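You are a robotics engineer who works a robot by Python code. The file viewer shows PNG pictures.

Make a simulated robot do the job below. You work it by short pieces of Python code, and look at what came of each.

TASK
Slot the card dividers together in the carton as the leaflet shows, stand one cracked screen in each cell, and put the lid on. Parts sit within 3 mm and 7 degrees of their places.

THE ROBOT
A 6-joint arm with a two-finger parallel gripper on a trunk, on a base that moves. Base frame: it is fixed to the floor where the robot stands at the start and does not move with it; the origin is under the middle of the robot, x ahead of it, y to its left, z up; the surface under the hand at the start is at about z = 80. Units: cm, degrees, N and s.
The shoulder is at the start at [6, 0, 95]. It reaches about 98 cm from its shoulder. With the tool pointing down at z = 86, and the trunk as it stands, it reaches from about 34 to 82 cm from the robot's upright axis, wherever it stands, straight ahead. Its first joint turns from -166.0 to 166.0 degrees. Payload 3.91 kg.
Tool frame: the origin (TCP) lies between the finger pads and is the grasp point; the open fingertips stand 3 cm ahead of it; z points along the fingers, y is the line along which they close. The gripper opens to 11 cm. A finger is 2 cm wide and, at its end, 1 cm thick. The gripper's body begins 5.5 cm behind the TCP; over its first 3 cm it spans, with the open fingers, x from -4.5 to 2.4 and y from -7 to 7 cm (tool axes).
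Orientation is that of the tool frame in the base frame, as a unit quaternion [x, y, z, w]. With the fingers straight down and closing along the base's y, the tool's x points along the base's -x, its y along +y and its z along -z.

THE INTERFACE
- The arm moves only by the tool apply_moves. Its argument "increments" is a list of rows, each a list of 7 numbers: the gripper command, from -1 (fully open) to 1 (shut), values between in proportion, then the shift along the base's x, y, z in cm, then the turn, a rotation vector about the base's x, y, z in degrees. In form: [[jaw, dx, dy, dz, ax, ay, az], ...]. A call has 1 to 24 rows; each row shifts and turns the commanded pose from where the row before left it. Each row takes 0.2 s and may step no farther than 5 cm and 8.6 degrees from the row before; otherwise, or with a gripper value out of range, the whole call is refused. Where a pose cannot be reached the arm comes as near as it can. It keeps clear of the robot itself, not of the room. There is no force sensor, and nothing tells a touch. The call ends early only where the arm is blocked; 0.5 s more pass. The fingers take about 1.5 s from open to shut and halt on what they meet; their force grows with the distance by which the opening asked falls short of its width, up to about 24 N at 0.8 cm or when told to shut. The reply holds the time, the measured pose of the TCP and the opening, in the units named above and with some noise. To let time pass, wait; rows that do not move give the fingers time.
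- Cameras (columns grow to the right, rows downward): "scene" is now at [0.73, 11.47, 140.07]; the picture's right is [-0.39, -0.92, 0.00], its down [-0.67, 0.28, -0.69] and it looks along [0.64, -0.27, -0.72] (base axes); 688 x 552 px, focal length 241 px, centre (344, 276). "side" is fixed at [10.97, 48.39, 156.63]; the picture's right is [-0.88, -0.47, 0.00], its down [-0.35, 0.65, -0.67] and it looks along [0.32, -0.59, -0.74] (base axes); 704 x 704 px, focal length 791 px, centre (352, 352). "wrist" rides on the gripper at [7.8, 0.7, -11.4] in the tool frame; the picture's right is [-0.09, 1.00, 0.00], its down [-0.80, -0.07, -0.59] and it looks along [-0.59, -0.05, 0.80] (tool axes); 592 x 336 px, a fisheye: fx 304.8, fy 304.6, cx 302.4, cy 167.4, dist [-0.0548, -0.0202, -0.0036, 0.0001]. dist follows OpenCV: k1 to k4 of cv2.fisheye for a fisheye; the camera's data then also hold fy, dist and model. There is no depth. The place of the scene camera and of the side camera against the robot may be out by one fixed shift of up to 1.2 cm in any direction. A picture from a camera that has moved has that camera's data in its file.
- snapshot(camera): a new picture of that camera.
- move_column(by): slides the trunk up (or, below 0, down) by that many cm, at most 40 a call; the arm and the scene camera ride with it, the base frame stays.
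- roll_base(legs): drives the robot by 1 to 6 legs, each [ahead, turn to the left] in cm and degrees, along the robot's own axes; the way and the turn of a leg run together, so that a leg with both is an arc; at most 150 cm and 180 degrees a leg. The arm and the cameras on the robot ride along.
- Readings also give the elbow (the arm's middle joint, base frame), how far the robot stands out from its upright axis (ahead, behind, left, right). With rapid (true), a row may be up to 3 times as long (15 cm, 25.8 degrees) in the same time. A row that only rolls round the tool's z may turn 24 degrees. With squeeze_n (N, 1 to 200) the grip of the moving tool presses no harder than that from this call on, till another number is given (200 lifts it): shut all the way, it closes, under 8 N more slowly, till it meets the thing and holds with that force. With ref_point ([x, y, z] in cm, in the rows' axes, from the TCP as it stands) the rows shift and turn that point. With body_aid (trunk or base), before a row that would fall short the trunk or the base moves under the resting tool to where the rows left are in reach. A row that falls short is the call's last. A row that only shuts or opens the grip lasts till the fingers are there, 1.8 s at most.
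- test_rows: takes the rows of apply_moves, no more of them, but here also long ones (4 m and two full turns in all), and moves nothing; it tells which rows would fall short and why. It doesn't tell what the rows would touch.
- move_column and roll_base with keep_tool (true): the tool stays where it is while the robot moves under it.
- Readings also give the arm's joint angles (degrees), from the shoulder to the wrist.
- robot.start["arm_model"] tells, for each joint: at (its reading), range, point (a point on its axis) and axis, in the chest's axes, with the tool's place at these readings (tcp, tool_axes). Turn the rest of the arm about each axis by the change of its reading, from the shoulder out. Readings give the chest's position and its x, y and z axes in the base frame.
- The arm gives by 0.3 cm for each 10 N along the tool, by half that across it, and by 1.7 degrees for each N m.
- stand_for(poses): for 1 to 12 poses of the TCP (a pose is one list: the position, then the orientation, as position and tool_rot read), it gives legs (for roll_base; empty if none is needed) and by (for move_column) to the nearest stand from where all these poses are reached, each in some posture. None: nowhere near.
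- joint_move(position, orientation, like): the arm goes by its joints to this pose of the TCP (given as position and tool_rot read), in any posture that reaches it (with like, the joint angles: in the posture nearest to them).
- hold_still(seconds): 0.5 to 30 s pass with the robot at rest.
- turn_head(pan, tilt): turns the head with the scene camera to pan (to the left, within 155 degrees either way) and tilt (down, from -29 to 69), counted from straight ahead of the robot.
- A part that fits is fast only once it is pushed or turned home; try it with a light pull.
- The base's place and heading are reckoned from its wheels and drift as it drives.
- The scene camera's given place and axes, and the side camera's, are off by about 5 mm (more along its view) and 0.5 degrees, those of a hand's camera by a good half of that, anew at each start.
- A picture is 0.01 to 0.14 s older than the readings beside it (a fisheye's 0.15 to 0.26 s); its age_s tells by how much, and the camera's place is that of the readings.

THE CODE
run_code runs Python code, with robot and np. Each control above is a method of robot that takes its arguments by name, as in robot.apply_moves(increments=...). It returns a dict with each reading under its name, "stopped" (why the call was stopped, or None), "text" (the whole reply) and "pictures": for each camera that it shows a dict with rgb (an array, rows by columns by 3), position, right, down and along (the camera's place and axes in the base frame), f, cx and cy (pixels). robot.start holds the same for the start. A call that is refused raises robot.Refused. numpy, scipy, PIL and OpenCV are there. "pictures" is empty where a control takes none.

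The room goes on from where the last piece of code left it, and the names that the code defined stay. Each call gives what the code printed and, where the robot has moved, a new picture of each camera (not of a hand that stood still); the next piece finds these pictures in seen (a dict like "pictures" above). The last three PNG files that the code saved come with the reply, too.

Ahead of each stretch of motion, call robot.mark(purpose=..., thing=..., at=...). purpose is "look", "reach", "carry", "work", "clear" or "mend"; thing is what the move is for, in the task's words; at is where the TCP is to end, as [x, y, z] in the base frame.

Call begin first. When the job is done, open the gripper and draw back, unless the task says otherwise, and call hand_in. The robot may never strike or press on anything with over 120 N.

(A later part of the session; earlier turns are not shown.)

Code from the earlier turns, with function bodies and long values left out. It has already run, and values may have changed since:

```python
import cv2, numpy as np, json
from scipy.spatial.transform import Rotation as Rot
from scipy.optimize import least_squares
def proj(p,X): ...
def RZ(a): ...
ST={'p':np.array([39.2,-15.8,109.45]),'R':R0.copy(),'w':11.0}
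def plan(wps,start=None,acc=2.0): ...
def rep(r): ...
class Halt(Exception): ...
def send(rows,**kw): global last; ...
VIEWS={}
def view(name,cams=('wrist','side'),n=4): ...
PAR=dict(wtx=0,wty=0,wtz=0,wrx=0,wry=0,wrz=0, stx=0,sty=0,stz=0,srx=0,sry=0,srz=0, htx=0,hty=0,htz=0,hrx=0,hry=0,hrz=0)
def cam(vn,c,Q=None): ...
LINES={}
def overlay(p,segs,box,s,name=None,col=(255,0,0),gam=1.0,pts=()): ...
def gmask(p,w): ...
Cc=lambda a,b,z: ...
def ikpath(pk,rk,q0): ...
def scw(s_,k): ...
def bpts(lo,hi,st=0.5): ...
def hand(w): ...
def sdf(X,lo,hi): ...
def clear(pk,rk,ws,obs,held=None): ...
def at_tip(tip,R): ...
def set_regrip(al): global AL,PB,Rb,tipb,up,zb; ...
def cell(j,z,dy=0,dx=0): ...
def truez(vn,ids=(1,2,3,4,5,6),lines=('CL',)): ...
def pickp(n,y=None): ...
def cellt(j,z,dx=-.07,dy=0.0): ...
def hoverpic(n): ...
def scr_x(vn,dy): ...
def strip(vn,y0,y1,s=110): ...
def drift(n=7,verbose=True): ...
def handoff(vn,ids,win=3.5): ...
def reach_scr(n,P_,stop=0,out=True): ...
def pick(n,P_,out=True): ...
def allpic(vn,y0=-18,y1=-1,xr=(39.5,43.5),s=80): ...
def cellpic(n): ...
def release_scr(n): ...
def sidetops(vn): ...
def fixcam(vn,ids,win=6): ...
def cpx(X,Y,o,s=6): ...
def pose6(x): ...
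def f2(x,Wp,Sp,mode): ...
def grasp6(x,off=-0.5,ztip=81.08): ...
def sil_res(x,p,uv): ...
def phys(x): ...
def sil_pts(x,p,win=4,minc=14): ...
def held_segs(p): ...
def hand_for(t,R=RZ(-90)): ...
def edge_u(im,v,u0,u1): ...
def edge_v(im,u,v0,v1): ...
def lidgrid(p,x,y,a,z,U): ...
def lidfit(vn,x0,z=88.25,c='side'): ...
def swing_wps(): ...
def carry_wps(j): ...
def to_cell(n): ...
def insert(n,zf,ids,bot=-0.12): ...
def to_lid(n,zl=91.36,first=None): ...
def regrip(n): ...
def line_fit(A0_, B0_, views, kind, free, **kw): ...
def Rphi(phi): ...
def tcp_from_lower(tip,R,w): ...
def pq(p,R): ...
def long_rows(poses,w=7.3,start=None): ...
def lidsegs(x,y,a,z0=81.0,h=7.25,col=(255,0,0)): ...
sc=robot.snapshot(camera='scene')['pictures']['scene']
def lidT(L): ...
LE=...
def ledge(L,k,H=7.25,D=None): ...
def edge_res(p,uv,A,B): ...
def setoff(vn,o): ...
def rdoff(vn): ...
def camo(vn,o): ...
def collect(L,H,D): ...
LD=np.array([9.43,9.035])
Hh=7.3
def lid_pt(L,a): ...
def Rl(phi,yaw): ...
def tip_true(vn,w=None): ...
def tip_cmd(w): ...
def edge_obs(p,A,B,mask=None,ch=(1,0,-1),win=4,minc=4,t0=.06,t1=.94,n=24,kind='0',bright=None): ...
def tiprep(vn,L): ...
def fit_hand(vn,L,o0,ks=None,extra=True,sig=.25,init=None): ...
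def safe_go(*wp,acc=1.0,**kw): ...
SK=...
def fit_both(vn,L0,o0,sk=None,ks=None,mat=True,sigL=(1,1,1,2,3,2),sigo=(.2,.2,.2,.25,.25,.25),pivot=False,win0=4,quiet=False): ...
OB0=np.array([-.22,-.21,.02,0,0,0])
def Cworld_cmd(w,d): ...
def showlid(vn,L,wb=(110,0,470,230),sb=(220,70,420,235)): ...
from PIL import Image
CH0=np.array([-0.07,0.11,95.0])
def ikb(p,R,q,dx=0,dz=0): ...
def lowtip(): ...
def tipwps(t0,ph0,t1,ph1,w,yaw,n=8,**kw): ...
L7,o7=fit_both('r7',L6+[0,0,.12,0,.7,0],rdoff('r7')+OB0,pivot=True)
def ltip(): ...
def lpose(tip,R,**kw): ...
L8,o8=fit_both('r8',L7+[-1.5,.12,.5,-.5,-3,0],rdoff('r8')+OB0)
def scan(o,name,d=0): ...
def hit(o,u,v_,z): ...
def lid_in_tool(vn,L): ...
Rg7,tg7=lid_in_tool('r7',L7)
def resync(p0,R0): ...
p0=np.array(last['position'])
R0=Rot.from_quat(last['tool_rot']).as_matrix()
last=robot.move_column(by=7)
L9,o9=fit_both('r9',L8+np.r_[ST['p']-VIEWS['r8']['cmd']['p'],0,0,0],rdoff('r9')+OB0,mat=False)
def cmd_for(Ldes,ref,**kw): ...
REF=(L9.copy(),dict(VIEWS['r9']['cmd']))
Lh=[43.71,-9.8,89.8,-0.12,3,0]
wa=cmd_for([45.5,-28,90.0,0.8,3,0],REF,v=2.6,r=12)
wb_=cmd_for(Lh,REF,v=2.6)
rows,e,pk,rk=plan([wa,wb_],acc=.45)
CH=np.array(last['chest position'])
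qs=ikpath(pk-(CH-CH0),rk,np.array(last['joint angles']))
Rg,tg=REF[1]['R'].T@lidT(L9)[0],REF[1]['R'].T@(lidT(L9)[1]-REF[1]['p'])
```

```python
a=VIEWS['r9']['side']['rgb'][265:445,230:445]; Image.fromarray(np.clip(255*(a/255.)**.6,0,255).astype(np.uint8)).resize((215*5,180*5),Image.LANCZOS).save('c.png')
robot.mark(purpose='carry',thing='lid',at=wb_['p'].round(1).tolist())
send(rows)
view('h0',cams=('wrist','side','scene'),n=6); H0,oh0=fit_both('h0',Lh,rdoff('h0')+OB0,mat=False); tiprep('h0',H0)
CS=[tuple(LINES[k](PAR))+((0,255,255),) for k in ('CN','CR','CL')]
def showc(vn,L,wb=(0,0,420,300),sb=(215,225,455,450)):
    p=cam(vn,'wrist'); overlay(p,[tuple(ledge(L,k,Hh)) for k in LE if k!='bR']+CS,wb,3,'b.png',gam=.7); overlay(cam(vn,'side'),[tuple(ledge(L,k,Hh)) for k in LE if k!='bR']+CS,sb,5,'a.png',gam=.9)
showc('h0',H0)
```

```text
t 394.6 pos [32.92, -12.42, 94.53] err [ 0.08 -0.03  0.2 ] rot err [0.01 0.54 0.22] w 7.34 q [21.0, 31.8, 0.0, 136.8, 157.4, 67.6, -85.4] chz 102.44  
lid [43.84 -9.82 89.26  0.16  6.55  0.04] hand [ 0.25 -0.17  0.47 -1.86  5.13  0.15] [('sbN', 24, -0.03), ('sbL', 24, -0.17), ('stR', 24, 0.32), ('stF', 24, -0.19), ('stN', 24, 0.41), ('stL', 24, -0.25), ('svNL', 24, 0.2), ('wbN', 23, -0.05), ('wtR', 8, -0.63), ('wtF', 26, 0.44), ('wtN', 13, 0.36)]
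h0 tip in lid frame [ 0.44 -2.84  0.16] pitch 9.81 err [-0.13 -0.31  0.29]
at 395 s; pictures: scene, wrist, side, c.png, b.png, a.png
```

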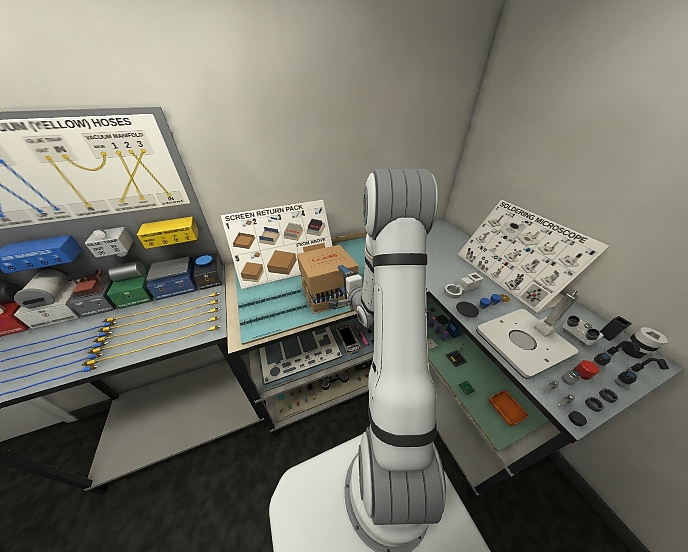

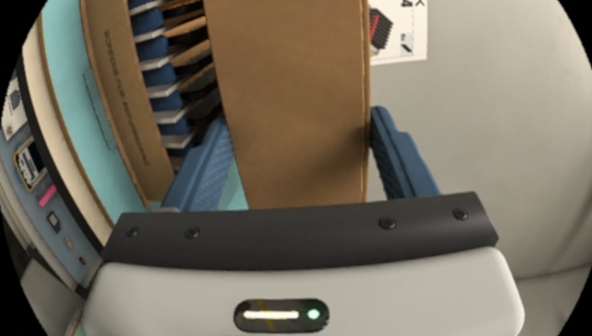

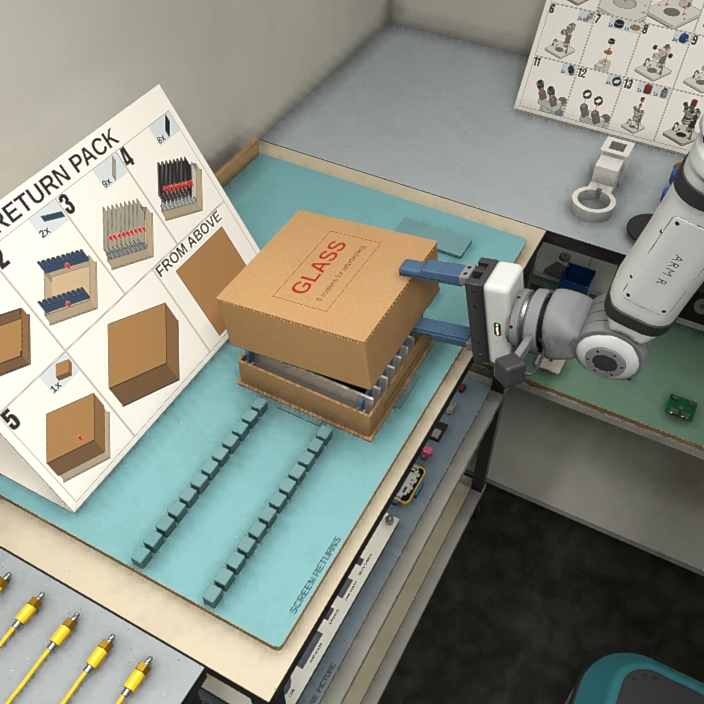

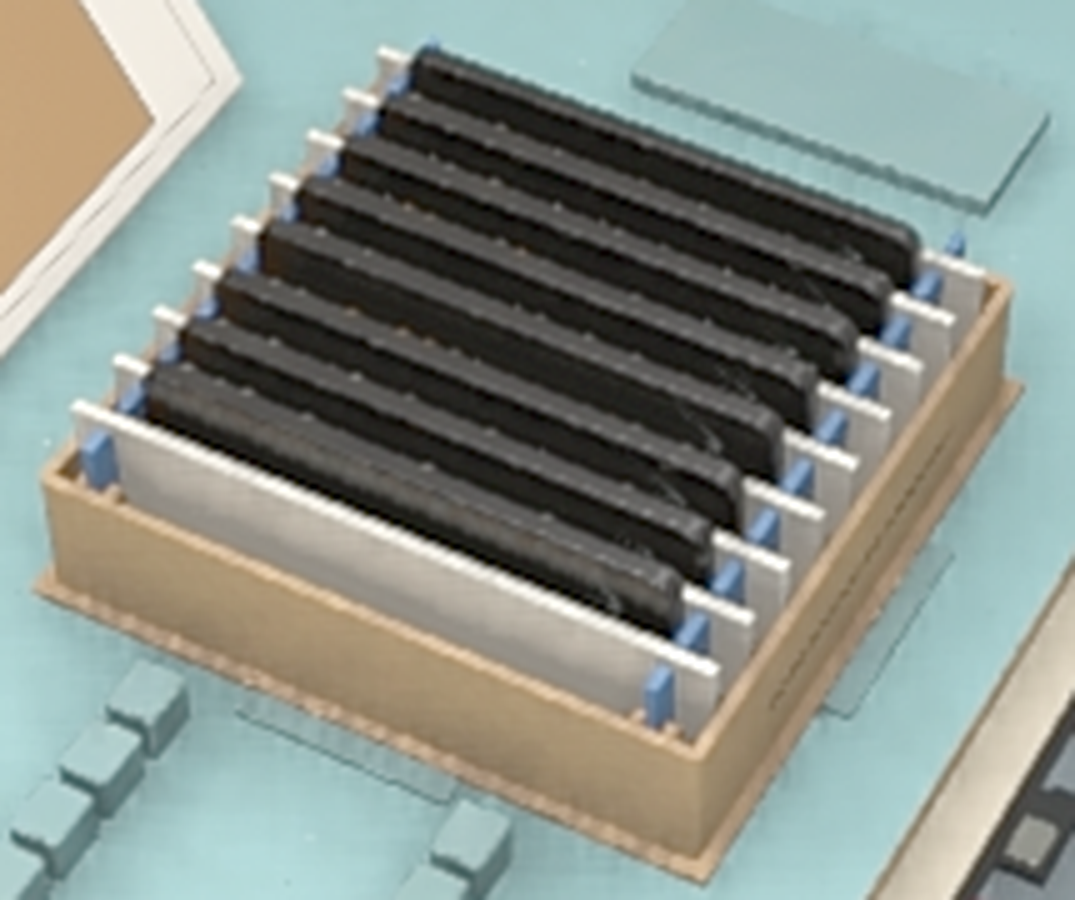

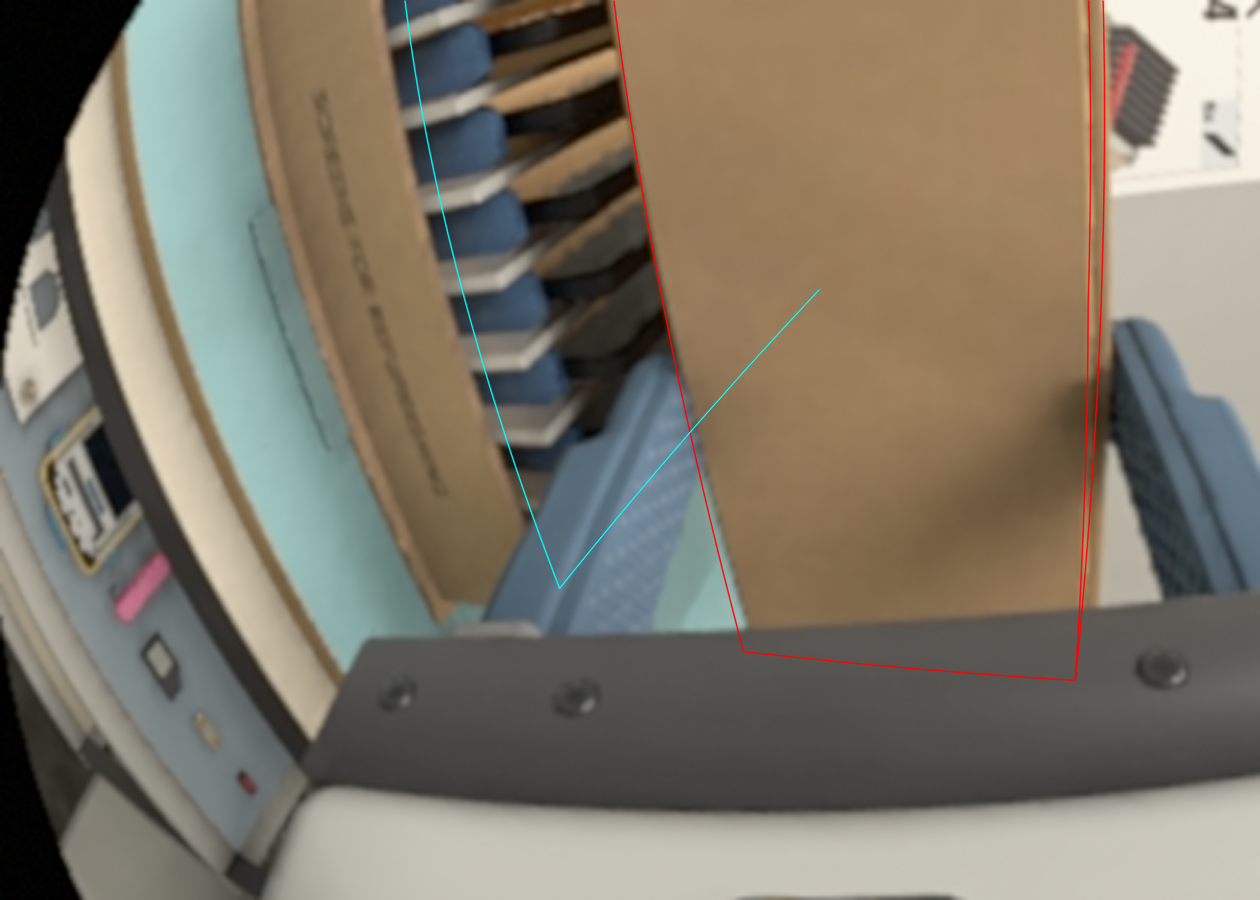

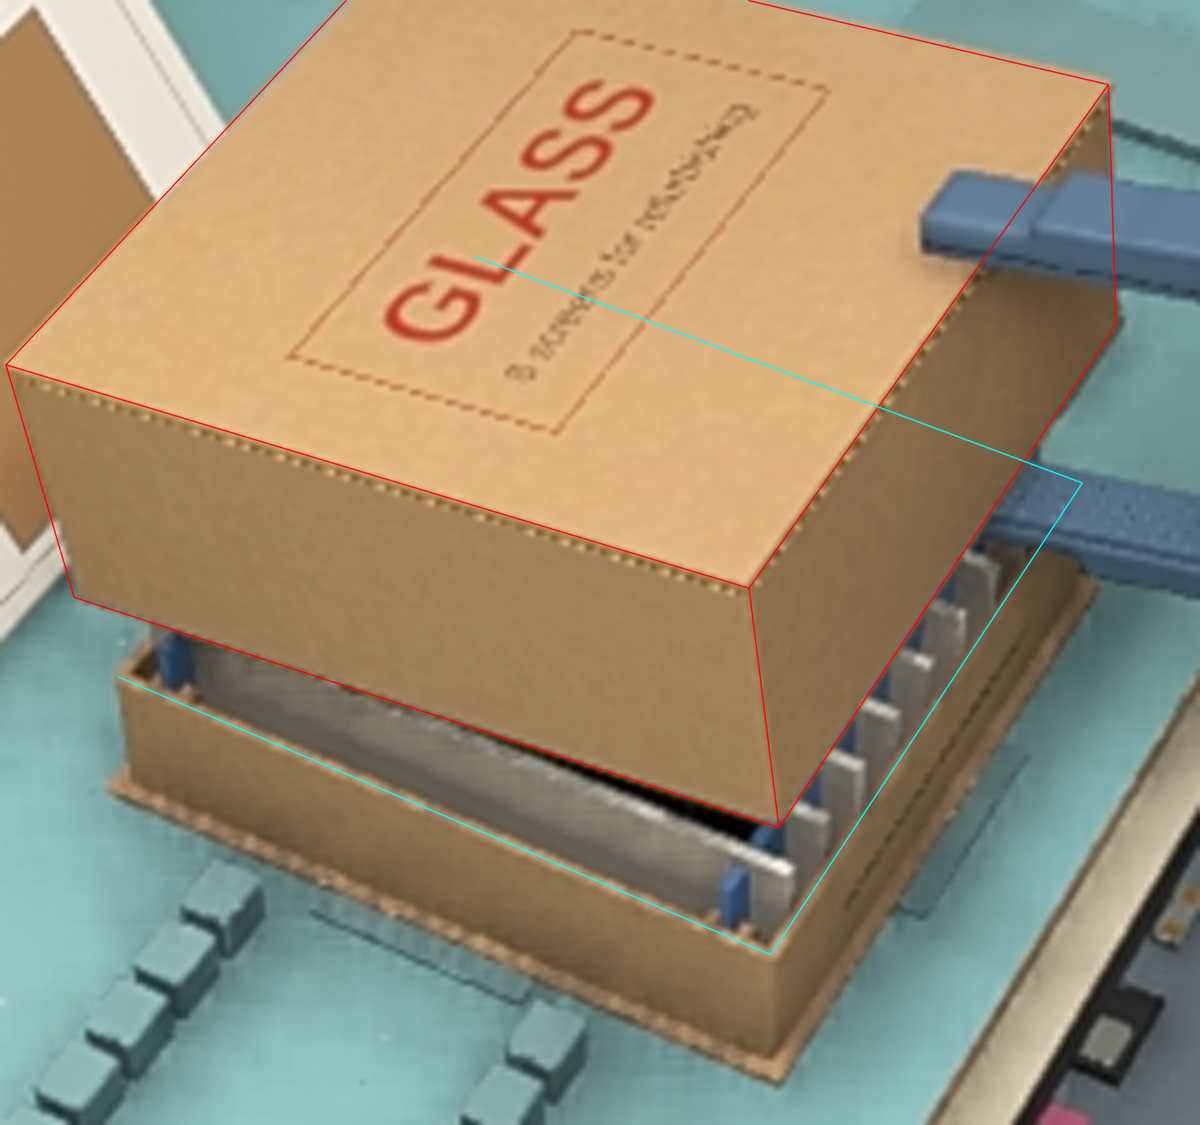

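```python
view('h1',n=6)
def G(vn,c): return VIEWS[vn][c]['rgb'].astype(np.float32)
for vn in ('r9','h0','h1'):
    s=cam(vn,'side'); Lx={'r9':L9}.get(vn,H0)
    print(vn,[ (k,round(float(np.mean(edge_res(s,edge_obs(s,*ledge(Lx,k,Hh),win=3,**{'minc':3,**kw}),*ledge(Lx,k,Hh)))),2)) for k,kw in SK])
ims=[cv2.resize(np.clip(255*(G(vn,'wrist')[0:215,190:450]/255)**.7,0,255).astype(np.uint8),None,fx=3,fy=3,interpolation=cv2.INTER_CUBIC) for vn in ('r9','h1')]
Image.fromarray(np.hstack(ims)).save('b.png')
a=G('h1','wrist')[0:215,60:260]; Image.fromarray(cv2.resize(np.clip(255*(a/255)**.5,0,255).astype(np.uint8),None,fx=6,fy=6,interpolation=cv2.INTER_CUBIC)).save('a.png')
print({k:round(v_,3) for k,v_ in PAR.items() if '_' not in k})
```

```text
r9 [('bN', 0.22), ('bL', 0.03), ('tR', 0.05), ('tF', -0.18), ('tN', 0.16), ('tL', -0.2), ('vNL', 0.18)]
h0 [('bN', -0.04), ('bL', -0.17), ('tR', 0.32), ('tF', -0.19), ('tN', 0.41), ('tL', -0.25), ('vNL', 0.2)]
h1 [('bN', -0.04), ('bL', -0.17), ('tR', 0.32), ('tF', -0.17), ('tN', 0.41), ('tL', -0.25), ('vNL', 0.2)]
{'wtx': np.float64(0.046), 'wty': np.float64(0.308), 'wtz': np.float64(-0.023), 'wrx': np.float64(0.206), 'wry': np.float64(0.152), 'wrz': np.float64(0.155), 'stx': np.float64(-0.681), 'sty': np.float64(-0.044), 'stz': np.float64(0.472), 'srx': np.float64(0.024), 'sry': np.float64(-0.011), 'srz': np.float64(0.127), 'htx': np.float64(0.0), 'hty': np.float64(0.0), 'htz': np.float64(0.0), 'hrx': np.float64(0.0), 'hry': np.float64(0.0), 'hrz': np.float64(-0.0), 'cFRx': np.float64(52.391), 'cFRy': np.float64(-18.172), 'cFRz': np.float64(85.186), 'cNRx': np.float64(34.841), 'cNRy': np.float64(-18.231), 'cNRz': np.float64(85.07), 'cNLx': np.float64(34.803), 'cNLy': np.float64(-1.296), 'cNLz': np.float64(85.085), 'cFLx': np.float64(52.754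), 'cFLy': np.float64(-1.541), 'cFLz': np.float64(84.894), 'd1Fx': np.float64(52.389), 'd1Fy': np.float64(2.485), 'd1Fz': np.float64(86.298), 'd1Nx': np.float64(35.046), 'd1Ny': np.float64(2.516), 'd1Nz': np.float64(86.341), 'd5Fx': np.float64(52.44), 'd5Fy': np.float64(10.699), 'd5Fz': np.float64(86.275), 'd5Nx': np.float64(35.023), 'd5Ny': np.float64(10.701), 'd5Nz': np.float64(86.344), 'd9Fx': np.float64(52.433), 'd9Fy': np.float64(18.911), 'd9Fz': np.float64(86.344), 'd9Nx': np.float64(35.086), 'd9Ny': np.float64(18.915), 'd9Nz': np.float64(86.304), 'leafRx': np.float64(58.153), 'leafRy': np.float64(-18.86), 'leafRz': np.float64(81.508), 'leafLx': np.float64(58.298), 'leafLy': np.float64(23.193), 'leafLz': np.float64(81.412), 'lidTLx': np.float64(56.215), 'lidTLy': np.float64(-24.198), 'lidTLz': np.float64(88.172), 'lidBLx': np.float64(56.294), 'lidBLy': np.float64(-24.346), 'lidBLz': np.float64(81.159), 'lidTRx': np.float64(56.711), 'lidTRy': np.float64(-42.889), 'lidTRz': np.float64(87.648), 'px': np.float64(0.988), 'pz': np.float64(2.953), 'pg': np.float64(0.107), 'sx': np.float64(2.311), 'sz': np.float64(-6.402), 'sy1': np.float64(2.535), 'sy2': np.float64(4.614), 'hz': np.float64(-5.612), 'hy': np.float64(5.503), 'dz': np.float64(86.343), 'D1a': np.float64(2.525), 'D1b': np.float64(2.495), 'D2a': np.float64(4.581), 'D2b': np.float64(4.543), 'D3a': np.float64(6.631), 'D3b': np.float64(6.593), 'D4a': np.float64(8.675), 'D4b': np.float64(8.642), 'D5a': np.float64(10.729), 'D5b': np.float64(10.691), 'D6a': np.float64(12.785), 'D6b': np.float64(12.748), 'D7a': np.float64(14.839), 'D7b': np.float64(14.799), 'D8a': np.float64(16.889), 'D8b': np.float64(16.853), 'D9a': np.float64(18.944), 'D9b': np.float64(18.904), 'Cx': np.float64(43.713), 'Cy': np.float64(-9.798), 'Ca':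 np.float64(-0.114), 'CLx': np.float64(17.903), 'CLy': np.float64(17.121), 'Cz': np.float64(85.132), 'Fz': np.float64(81.227), 'Mz': np.float64(80.979), 'Mxa': np.float64(9062.334), 'Mxb': np.float64(-55660.792), 'My1': np.float64(-38435.077), 'My2': np.float64(29673.942), 'K1y': np.float64(20.985), 'K2y': np.float64(23.028), 'Kz': np.float64(86.348), 'Gz': np.float64(-7275.599), 'Gx': np.float64(-32188.073), 'Gy': np.float64(-54784.405), 'SL': np.float64(14.632), 'SW': np.float64(6.23), 'STh': np.float64(0.733), 'Soff': np.float64(2.199), 'Ax': np.float64(43.443), 'Ay': np.float64(-26.136), 'Aa': np.float64(-0.11), 'Bx': np.float64(43.4), 'By': np.float64(-38.042), 'Ba': np.float64(-0.31), 'Lx': 66.23, 'Ly': -33.32, 'La': 0.18, 'LLx': np.float64(18.912), 'LLy': np.float64(18.071), 'Lz': np.float64(88.204), 'labNLx': np.float64(62.28), 'labNLy': np.float64(-26.891), 'labNLz': np.float64(88.342), 'labFLx': np.float64(69.217), 'labFLy': np.float64(-26.953), 'labFLz': np.float64(88.195)}
at 395 s; pictures: b.png, a.png
```

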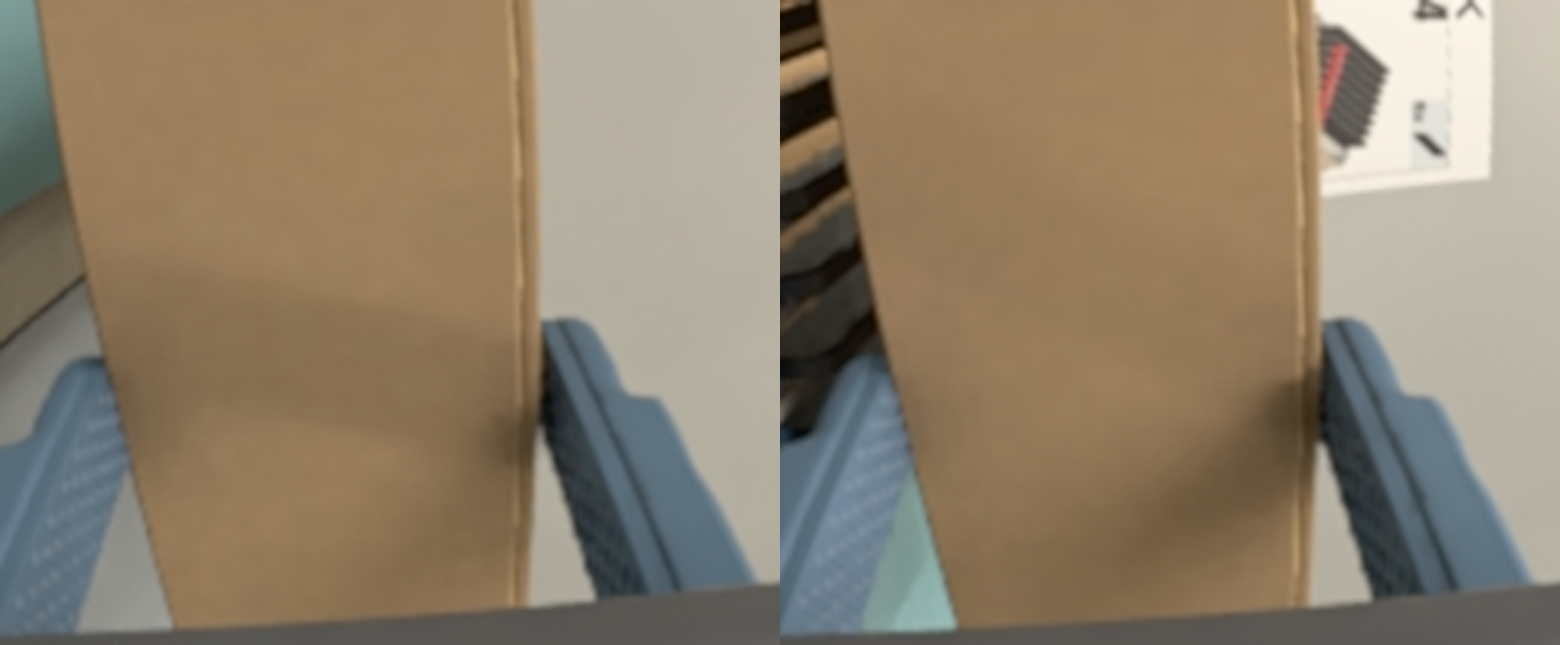

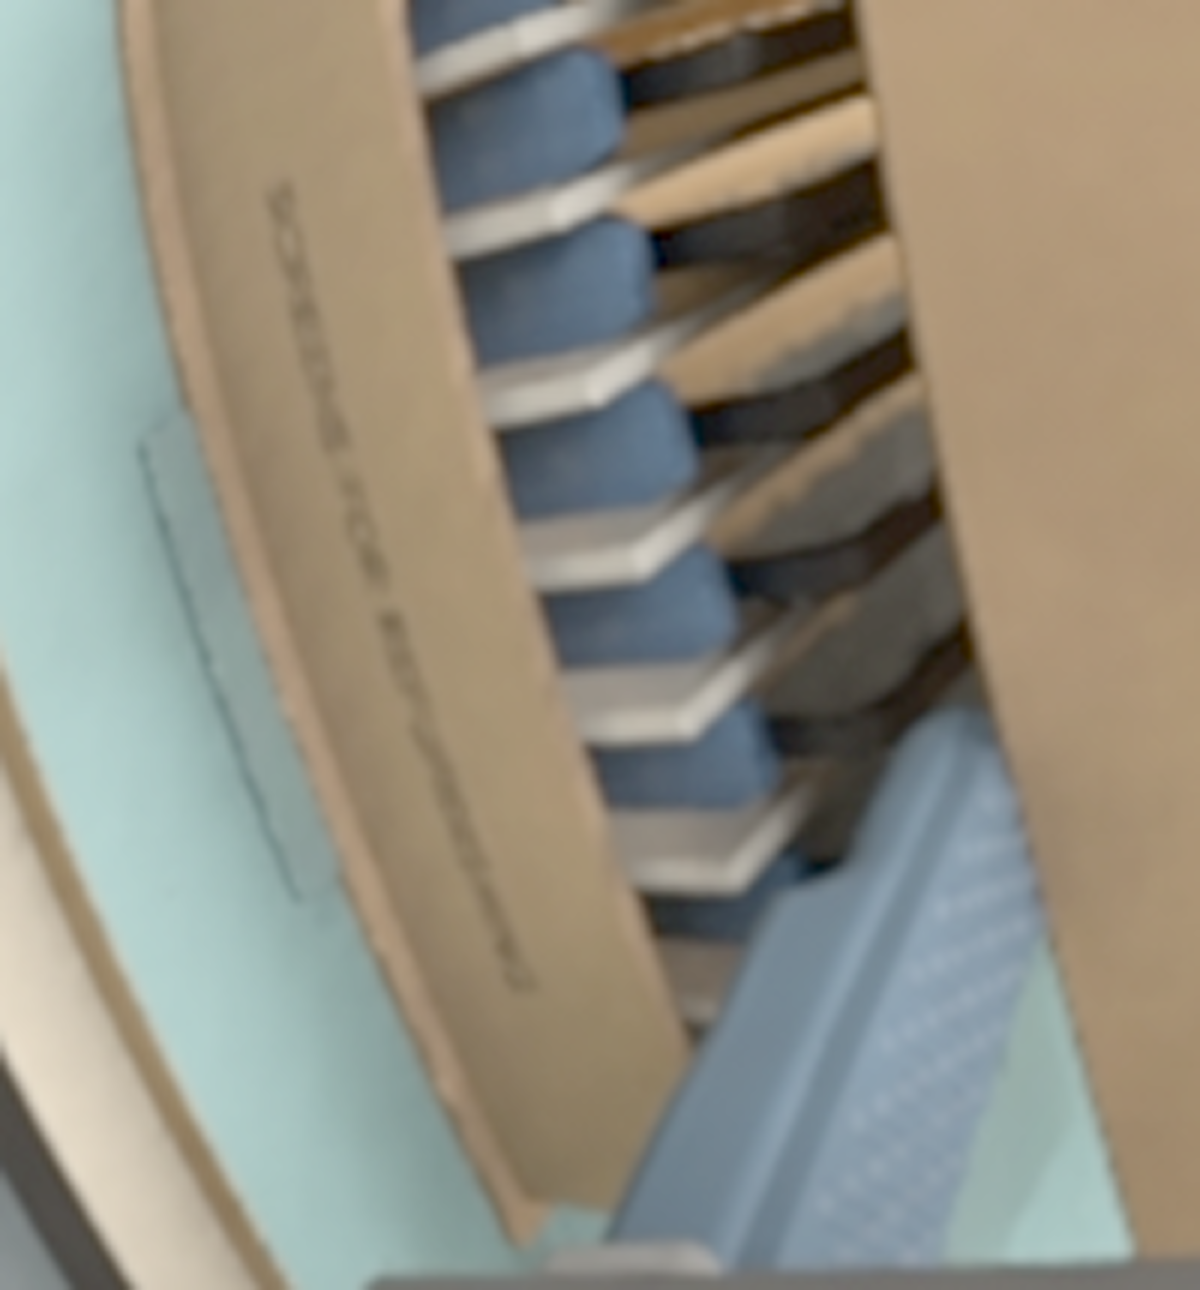

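```python
TW=0.27
CA,CB,CZ=PAR['CLx']/2+TW/2,PAR['CLy']/2+TW/2,PAR['Cz']
oh=rdoff('h1')+OB0; ph=camo('h1',oh); print(oh,ph['position'])
def cart_segs():
    S=[(Cc(-CA+TW,-CB,CZ),Cc(-CA+TW,CB,CZ)),(Cc(-CA,-CB,CZ),Cc(-CA,CB,CZ)),(Cc(-CA,-CB,CZ),Cc(-CA,-CB,81.23)),(Cc(-CA,CB,CZ),Cc(-CA,CB,81.23)),(Cc(-CA,CB,CZ),Cc(CA,CB,CZ)),(Cc(CA,CB,CZ),Cc(CA,CB,81.23)),(Cc(-CA,CB-TW,CZ),Cc(CA,CB-TW,CZ)),(Cc(CA,CB,CZ),Cc(CA,-CB,CZ)),(Cc(-CA,-CB,CZ),Cc(CA,-CB,CZ))]
    S+=[(Cc(-9.43,-9.035,z),Cc(-9.43,9.035,z)) for z in (80.95,81.23)]+[(Cc(-9.43,9.035,z),Cc(9.43,9.035,z)) for z in (80.95,81.23)]
    for k in range(-4,5):
        for d in (-.13,.13): S+=[(Cc(-8.675,1.8*k+d,85.3),Cc(-8.675,1.8*k+d,86.6)),(Cc(-8.675,1.8*k+d,86.6),Cc(-7.6,1.8*k+d,86.6))]
    return S
overlay(ph,cart_segs(),(60,0,260,215),6,'a.png',gam=.55)
overlay(cam('r9','side'),cart_segs(),(230,300,440,445),7,'b.png',gam=.7)
```

```text
[-0.14 -0.24  0.22  0.01  0.54  0.22] [21.67 -4.82 97.86]
at 395 s; pictures: a.png, b.png
```

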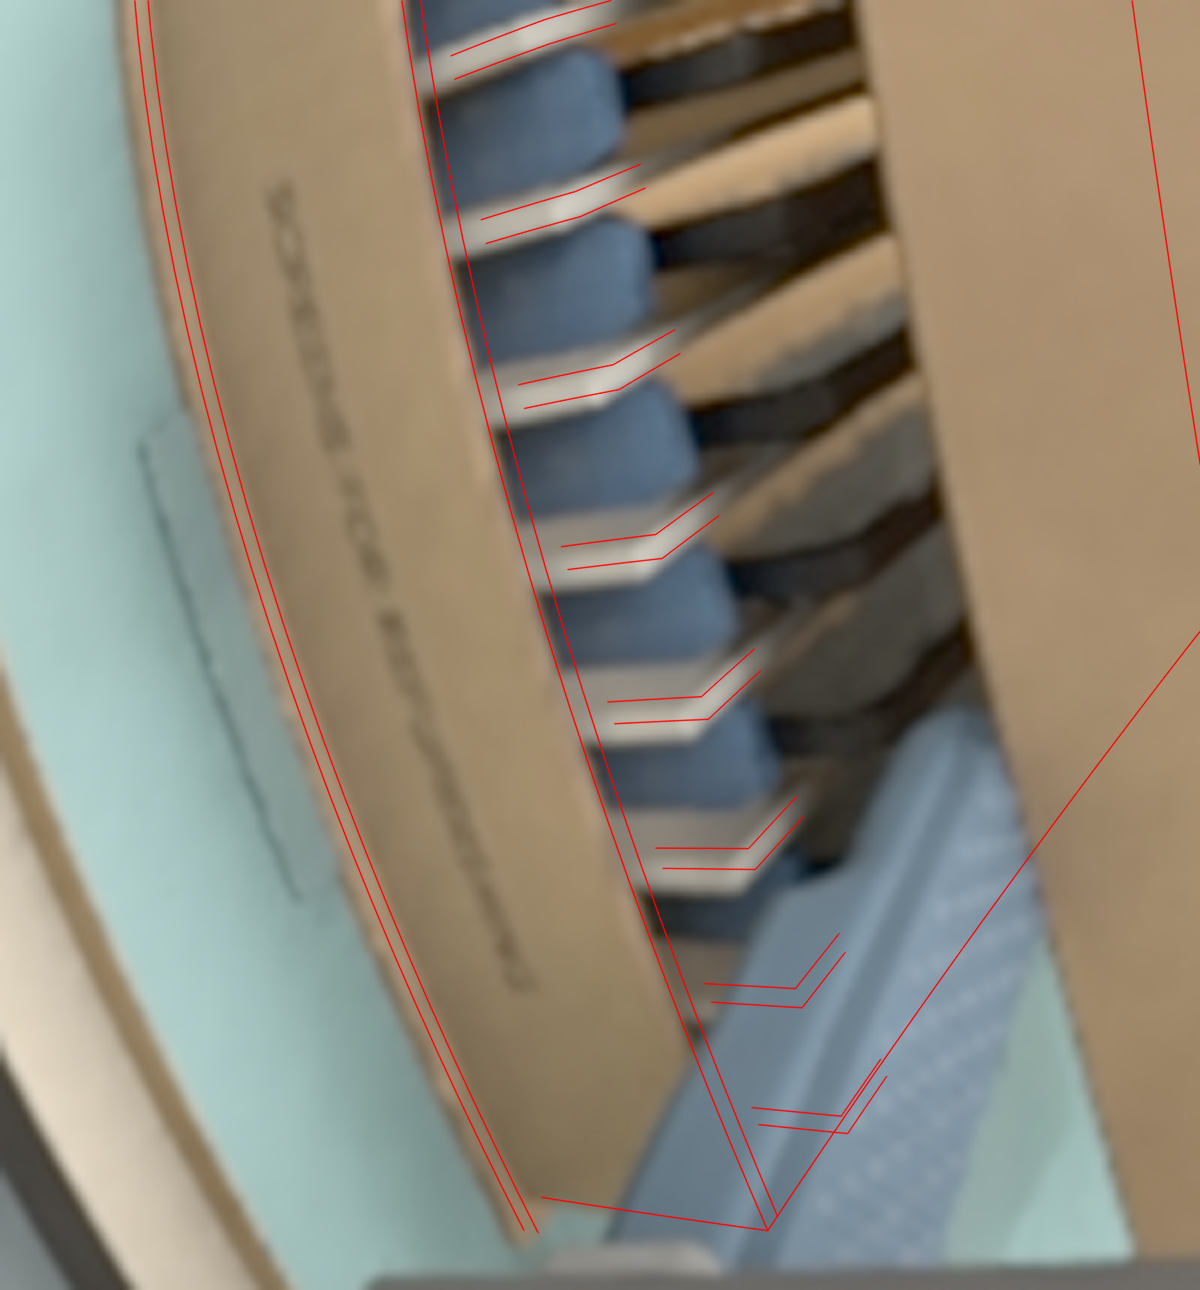

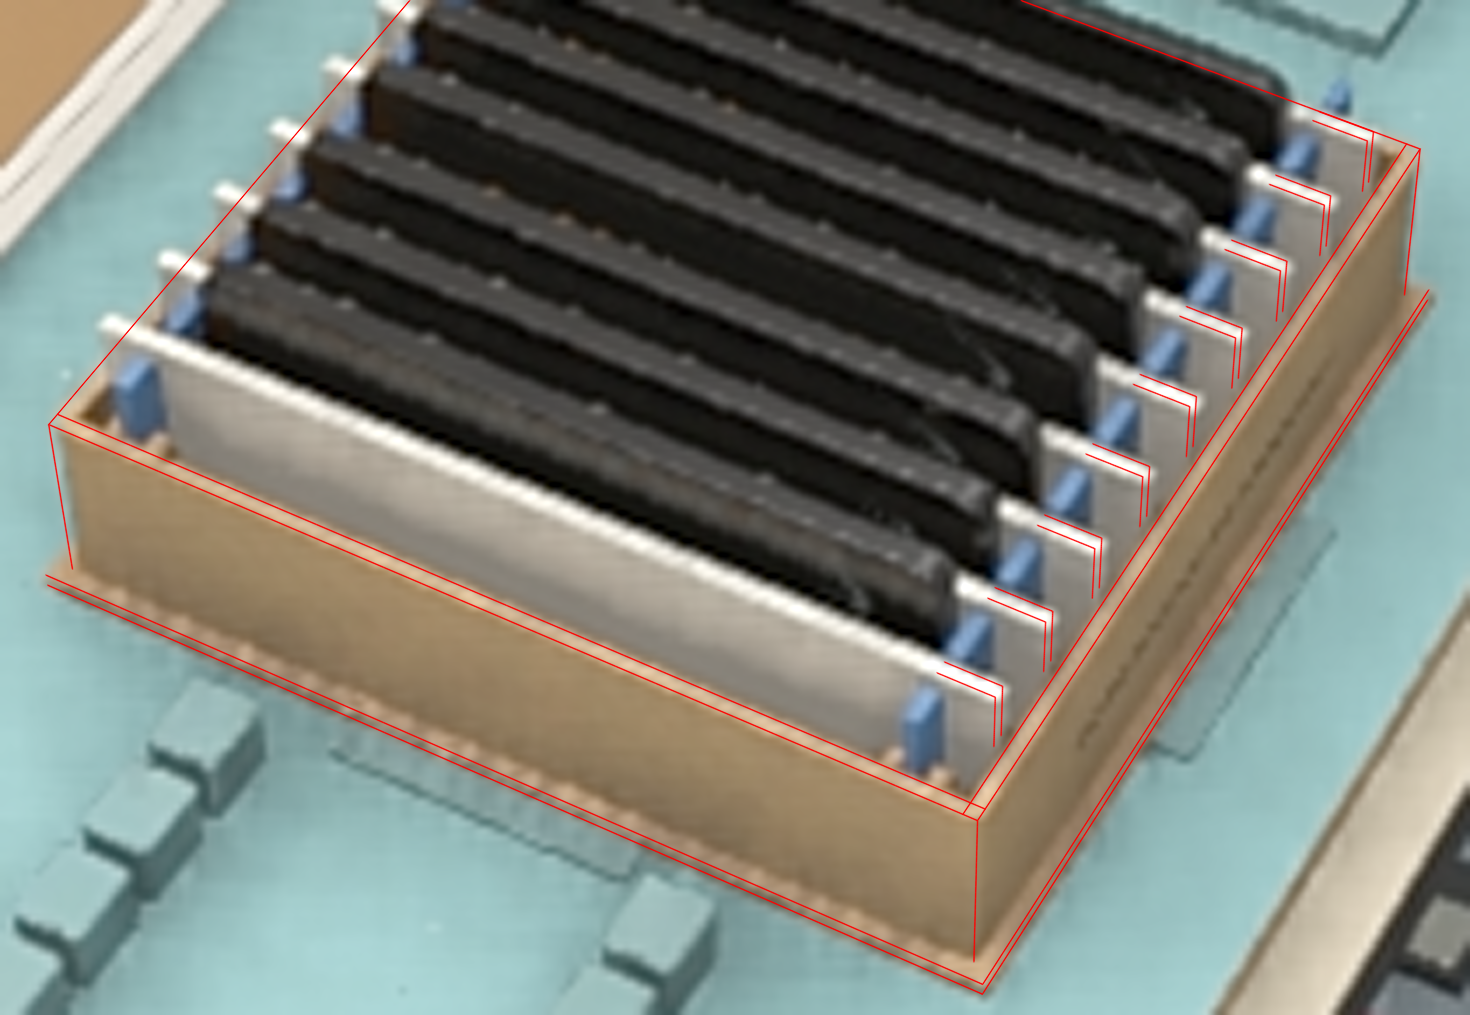

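```python
CM=dict(FA=9.48,FB=9.08,pit=1.8,td=.3,dx=-8.69,dy=0.,dz=86.6,mx=-13.0)
CMs=dict(FA=.1,FB=.1,pit=.01,td=.05,dx=.06,dy=.06,dz=.1,mx=2)
MZ=80.93
def cl(k,M):
    if k=='rimi': return Cc(-CA+TW,-5,CZ),Cc(-CA+TW,8,CZ)
    if k=='flN': return Cc(-M['FA'],-8.5,MZ),Cc(-M['FA'],8.5,MZ)
    if k=='flL': return Cc(-9,M['FB'],MZ),Cc(9,M['FB'],MZ)
    if k=='vNR': return Cc(-CA,-CB,81.5),Cc(-CA,-CB,84.9)
    if k=='vFL': return Cc(CA,CB,81.9),Cc(CA,CB,84.9)
    if k=='mat': return Cc(M['mx'],-8,MZ),Cc(M['mx'],8,MZ)
    if k=='tab': return Cc(29.1-43.71,-8,79.9),Cc(29.1-43.71,8,79.9)
    if k[0]=='d':
        y=M['dy']+M['pit']*k[2]+k[3]*M['td']/2
        return (Cc(M['dx'],y,85.35),Cc(M['dx'],y,86.4)) if k[1]=='v' else (Cc(M['dx']+.15,y,M['dz']),Cc(M['dx']+.9,y,M['dz']))
def wrist_cart_obs(p,mk,M,win):
    E=[('rimi',edge_obs(p,*cl('rimi',M),mask=mk,win=win,minc=4,n=40,bright=[-1,0,-1])),('flN',edge_obs(p,*cl('flN',M),mask=mk,ch=(1,-1,0),win=win,minc=4,n=40,bright=[1,0,1])),('vNR',edge_obs(p,*cl('vNR',M),mask=mk,ch=(1,-1,0),win=win,minc=4,n=12,bright=[0,1,0]))]
    for k in range(-3,4):
        for sg in (-1,1):
            if sg==1 and k<2: continue
            kk=('d','v',k,sg); E.append((kk,edge_obs(p,*cl(kk,M),mask=mk,ch=(1,0,0),win=min(win,2.5),minc=10,n=8,bright=[0,-sg,0])))
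    return [e for e in E if len(e[1])>2]
def side_cart_obs(s,M):
    E=[('flN',edge_obs(s,*cl('flN',M),ch=(1,-1,0),win=2.5,minc=4,bright=[1,0,1])),('flL',edge_obs(s,*cl('flL',M),ch=(1,-1,0),win=2.5,minc=4,bright=[0,-1,1])),('vNR',edge_obs(s,*cl('vNR',M),ch=(1,-1,0),win=2.5,minc=4,n=8,t0=.3,bright=[1,0,0])),('vFL',edge_obs(s,*cl('vFL',M),ch=(1,-1,0),win=2.5,minc=4,n=8,bright=[-1,0,0]))]
    return E
s9=cam('r9','side'); ES=side_cart_obs(s9,CM)
print([(k,len(uv),round(float(edge_res(s9,uv,*cl(k,CM)).mean()),2)) for k,uv in ES])
keys=['FA','FB','pit','td','dx','dy']
z=np.r_[oh,[CM[k] for k in keys]]; z0=z.copy(); sg=np.r_[.25,.25,.25,.2,.2,.2,[CMs[k] for k in keys]]
for it in range(3):
    M=dict(CM,**dict(zip(keys,z[6:]))); p=camo('h1',z[:6]); EW=wrist_cart_obs(p,gmask(p,7.34),M,4 if it==0 else 2.5)
    def g(z):
        M=dict(CM,**dict(zip(keys,z[6:]))); p=camo('h1',z[:6])
        return [edge_res(p,uv,*cl(k,M))/np.sqrt(len(uv))/.25 for k,uv in EW]+[edge_res(s9,uv,*cl(k,M))/np.sqrt(len(uv))/.25 for k,uv in ES[:2]]
    r=least_squares(lambda y:np.r_[np.concatenate(g(y-1)),(y-1-z0)/sg],z+1,loss='soft_l1',x_scale=.1); z=r.x-1
print(z, np.sqrt(np.diag(np.linalg.inv(r.jac.T@r.jac))))
print([(k,len(uv),round(float(x.mean()*np.sqrt(len(uv))*.25),2),round(float(x.std()*np.sqrt(len(uv))*.25),2)) for (k,uv),x in zip(EW+ES[:2],g(z))])
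CM.update(dict(zip(keys,z[6:]))); oh1=z[:6].copy(); setoff('h1',oh1); p=cam('h1','wrist')
ys=[-3.48,-5.17,-7.0,-9.0,-10.72,-12.52,-14.28,-16.15]
SS=[]
for y in ys:
    for d in (-.366,.366): SS.append((np.array([43.71-7.316,y+d,86.5]),np.array([43.71-7.316,y+d,87.6]),(0,255,0))); SS.append((np.array([43.71-6.9,y+d,88.05]),np.array([43.71-4,y+d,88.05]),(0,255,0)))
overlay(p,[cl(k,CM) for k,_ in EW]+SS,(60,0,260,215),6,'a.png',gam=.5)
```

```text
[('flN', 24, -0.25), ('flL', 24, 0.3), ('vNR', 8, -0.34), ('vFL', 8, 1.01)]
[ 0.08 -0.24  0.27  0.03  0.61  0.27  9.48  9.04  1.81  0.39 -8.74  0.  ] [0.11 0.07 0.1  0.17 0.21 0.16 0.03 0.04 0.01 0.02 0.08 0.06]
[('rimi', 35, -0.14, 0.27), ('flN', 40, 0.22, 0.61), (('d', 'v', -2, -1), 8, 0.09, 0.13), (('d', 'v', -1, -1), 8, -0.08, 0.06), (('d', 'v', 0, -1), 8, 0.31, 0.03), (('d', 'v', 1, -1), 8, -0.06, 0.13), (('d', 'v', 2, -1), 8, -0.25, 0.03), (('d', 'v', 2, 1), 8, -0.3, 0.33), (('d', 'v', 3, -1), 8, 0.12, 0.22), (('d', 'v', 3, 1), 3, 0.17, 0.03), ('flN', 24, -0.25, 0.09), ('flL', 24, 0.04, 0.21)]
at 395 s; pictures: a.png
```

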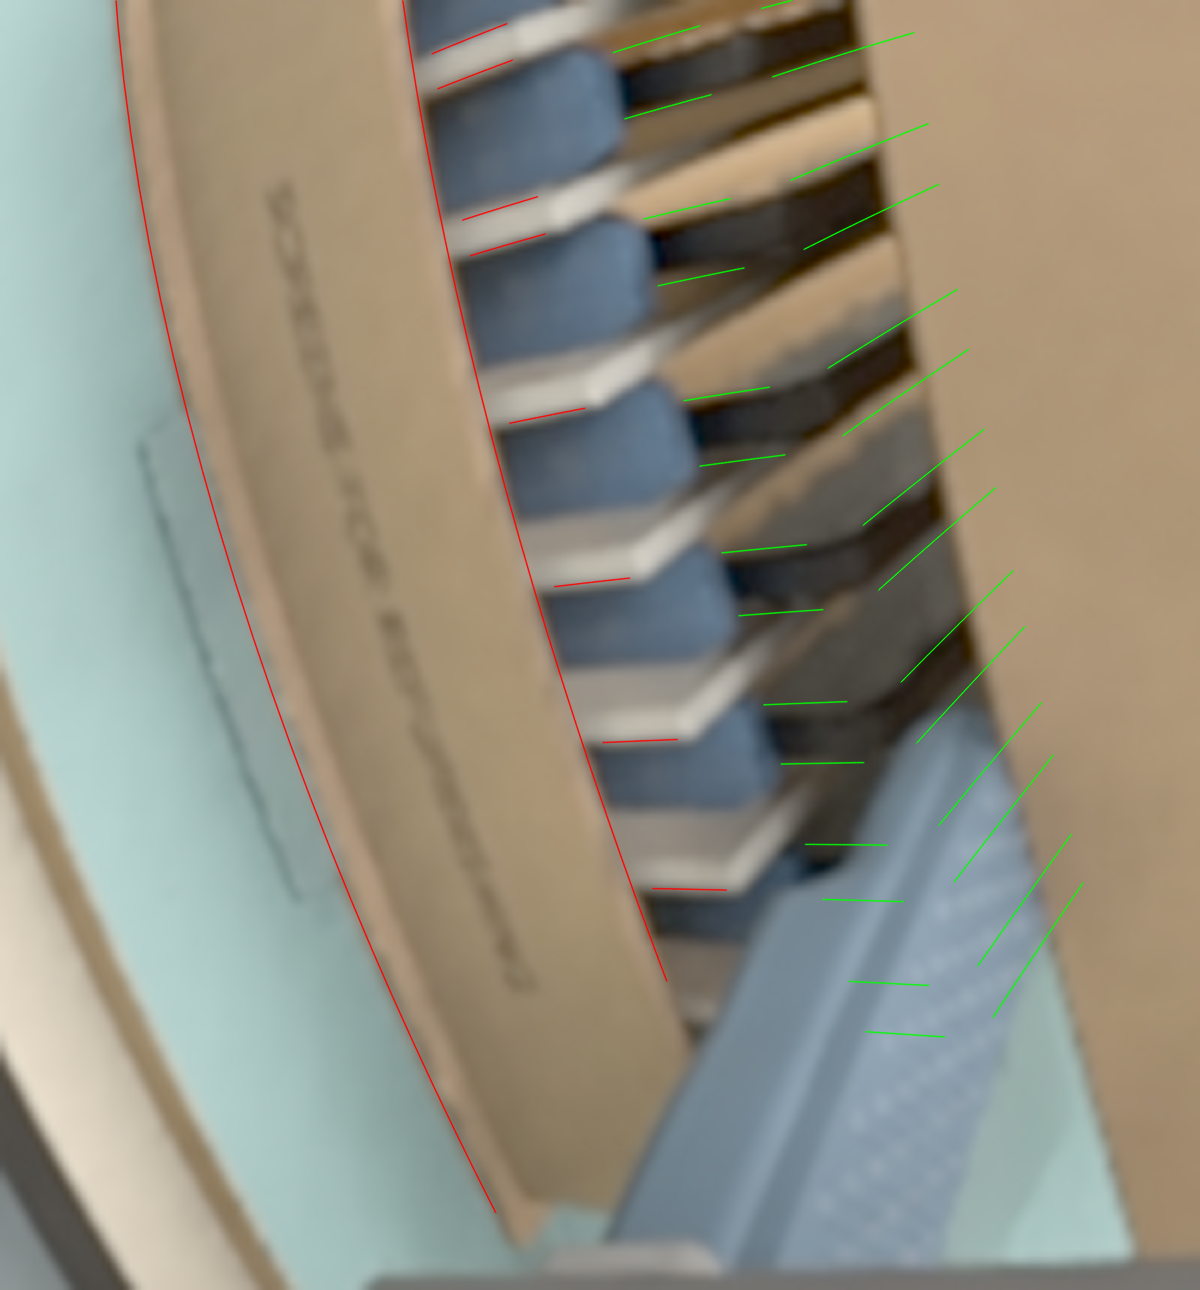

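```python
SK2=[('bN',dict(t0=.55,t1=.95,ch=(1,0,-1),bright=[0,0,1]),.4),('bN',dict(t0=.03,t1=.18,n=8,ch=(1,0,-1),bright=[0,0,1]),.4),('bL',dict(ch=(1,0,-1),bright=[0,0,1],t0=.03,t1=.97,n=40),.3),('tR',dict(ch=(1,-1,0),bright=[0,1,0]),.25),('tF',dict(ch=(1,-1,0),t1=.4,bright=[-1,0,0]),.25),('tF',dict(ch=(0,0,-1),t0=.45,t1=.95,minc=12,bright=[-1,0,0]),.4),
     ('tN',dict(t0=.55,ch=(1,1,1),minc=12,bright=[1,0,1]),.5),('tL',dict(ch=(1,1,1),minc=12,bright=[0,-1,1]),.5),('vNL',dict(ch=(1,1,1),minc=2),.5),('vNR',dict(ch=(1,-1,0),bright=[1,0,0],n=10),.4),('vFL',dict(ch=(1,0,-1),t1=.25,n=6,bright=[-1,0,0]),.5)]
BIAS={'tL':-.3,'vNL':.15}
def fit3(vn,L0,o0,grip=True,wcart=True,sigo=(.15,.1,.12,.2,.2,.2),sk=None,win0=3,quiet=False,skipw=()):
    z=np.r_[L0,o0].astype(float); z0=z.copy(); s=cam(vn,'side'); w=VIEWS[vn]['rd']['width']; sg=np.r_[1,1,1,2,3,2,sigo]
    for it in range(3):
        p=camo(vn,z[6:]); mk=gmask(p,w); wn=win0 if it==0 else 2
        E=[('s',k,edge_obs(s,*ledge(z[:6],k,Hh),win=wn,**{'minc':3,**kw}),sd) for k,kw,sd in (sk or SK2)]
        E.append(('w','bN',edge_obs(p,*ledge(z[:6],'bN',Hh),mask=mk,win=wn+1,minc=4,n=50,t0=.05,bright=[0,0,1],ch=(1,0,-1)),.25))
        if wcart:
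            ml=mk.copy(); X=np.array([lid_pt(z[:6],[-LD[0],y,h]) for y in np.linspace(-9,9,20) for h in (-.25,7)]); cv2.fillConvexPoly(ml,cv2.convexHull(np.round(proj(p,X)).astype(np.int32)),0)
            E+=[('c',k,uv,.3 if k!='flN' else .5) for k,uv in wrist_cart_obs(p,ml,CM,wn+.5) if k not in skipw]
        E=[e for e in E if len(e[2])>2]
        def g(z):
            p=camo(vn,z[6:]); return [(edge_res(s if c=='s' else p,uv,*(cl(k,CM) if c=='c' else ledge(z[:6],k,Hh)))-(BIAS.get(k,0) if c=='s' else 0))/np.sqrt(len(uv))/sd for c,k,uv,sd in E]
        def gc(z):
            p=camo(vn,z[6:]); R_,t_=lidT(z[:6]); out=[]
            for x_ in (-1,1):
                lo=R_.T@(p['pt']+p['Rt']@[x_,-w/2,3]-t_); zz=R_.T@p['Rt'][:,2]; out.append(lo[2]-(lo[0]+LD[0])*zz[2]/zz[0])
                out.append((R_.T@(p['pt']+p['Rt']@[x_,w/2,3]-t_))[2]-Hh)
            return np.array(out)
        def f(y):
            z=y-1; ex=[]
            if grip: c=gc(z); ex=[(c[0]+c[2])/2/.04-.05/.04,(c[1]+c[3])/2/.04+.05/.04,(c[0]-c[2])/.01]
            return np.r_[np.concatenate(g(z)),(z-z0)/sg,ex]
        r=least_squares(f,z+1,loss='soft_l1',x_scale=.1); z=r.x-1
    setoff(vn,z[6:]); sd_=np.sqrt(np.diag(np.linalg.inv(r.jac.T@r.jac)))
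    if not quiet:
        print('lid',z[:6],'+-',sd_[:6],'hand',z[6:],'pads',gc(z)); print([(c+str(k) if c!='c' or isinstance(k,str) else 'd%d'%k[2],len(uv),round(float(x.mean()*np.sqrt(len(uv))*sd),2)) for (c,k,uv,sd),x in zip(E,g(z))])
    return z[:6],z[6:]
Rc_=RZ(PAR['Ca']); C0=np.array([PAR['Cx'],PAR['Cy'],CZ])
def corners(L):
    for nm,(a,b) in dict(FL=(1,1),FR=(1,-1),NL=(-1,1),NR=(-1,-1)).items():
        q=Rc_.T@(lid_pt(L,[a*LD[0],b*LD[1],0])-C0); print(nm,'out of centred place x %.2f y %.2f  above rim %.2f'%(q[0]-a*LD[0],q[1]-b*LD[1],q[2]))
H1,o_=fit3('h1',H0,oh1); tiprep('h1',H1); corners(H1)
ims=[cv2.resize(np.clip(255*(G(vn,'side')[365:425,320:400]/255)**.45,0,255).astype(np.uint8),None,fx=9,fy=9,interpolation=cv2.INTER_CUBIC) for vn in ('r9','h1')]
Image.fromarray(np.hstack(ims)).save('c.png'); showc('h1',H1,sb=(205,200,455,450))
```

```text
lid [43.71 -9.75 89.41 -0.18  7.01 -0.1 ] +- [0.03 0.06 0.05 0.16 0.18 0.19] hand [ 0.08 -0.23  0.29 -0.05  0.62  0.32] pads [ 0.   -0.05  0.01 -0.04]
[('sbN', 24, 0.11), ('sbN', 8, -0.32), ('sbL', 40, -0.28), ('stR', 24, 0.14), ('stF', 24, 0.09), ('stF', 10, -0.12), ('stN', 24, 0.0), ('stL', 24, -0.05), ('svNL', 24, 0.2), ('svNR', 6, -0.37), ('svFL', 6, 0.64), ('wbN', 21, 0.08), ('crimi', 35, -0.08), ('cflN', 40, 0.25), ('d-2', 8, 0.07), ('d-1', 8, -0.08), ('d0', 8, 0.32), ('d1', 8, -0.05), ('d2', 8, -0.24), ('d2', 8, -0.29), ('d3', 8, 0.11), ('d3', 3, 0.17)]
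h1 tip in lid frame [ 0.77 -2.88 -0.06] pitch 4.84 err [ 0.04 -0.22  0.26]
FL out of centred place x -0.06 y 0.04  above rim 3.11
FR out of centred place x -0.08 y 0.04  above rim 3.14
NL out of centred place x 0.08 y 0.06  above rim 5.41
NR out of centred place x 0.06 y 0.06  above rim 5.44
at 395 s; pictures: c.png, b.png, a.png
```

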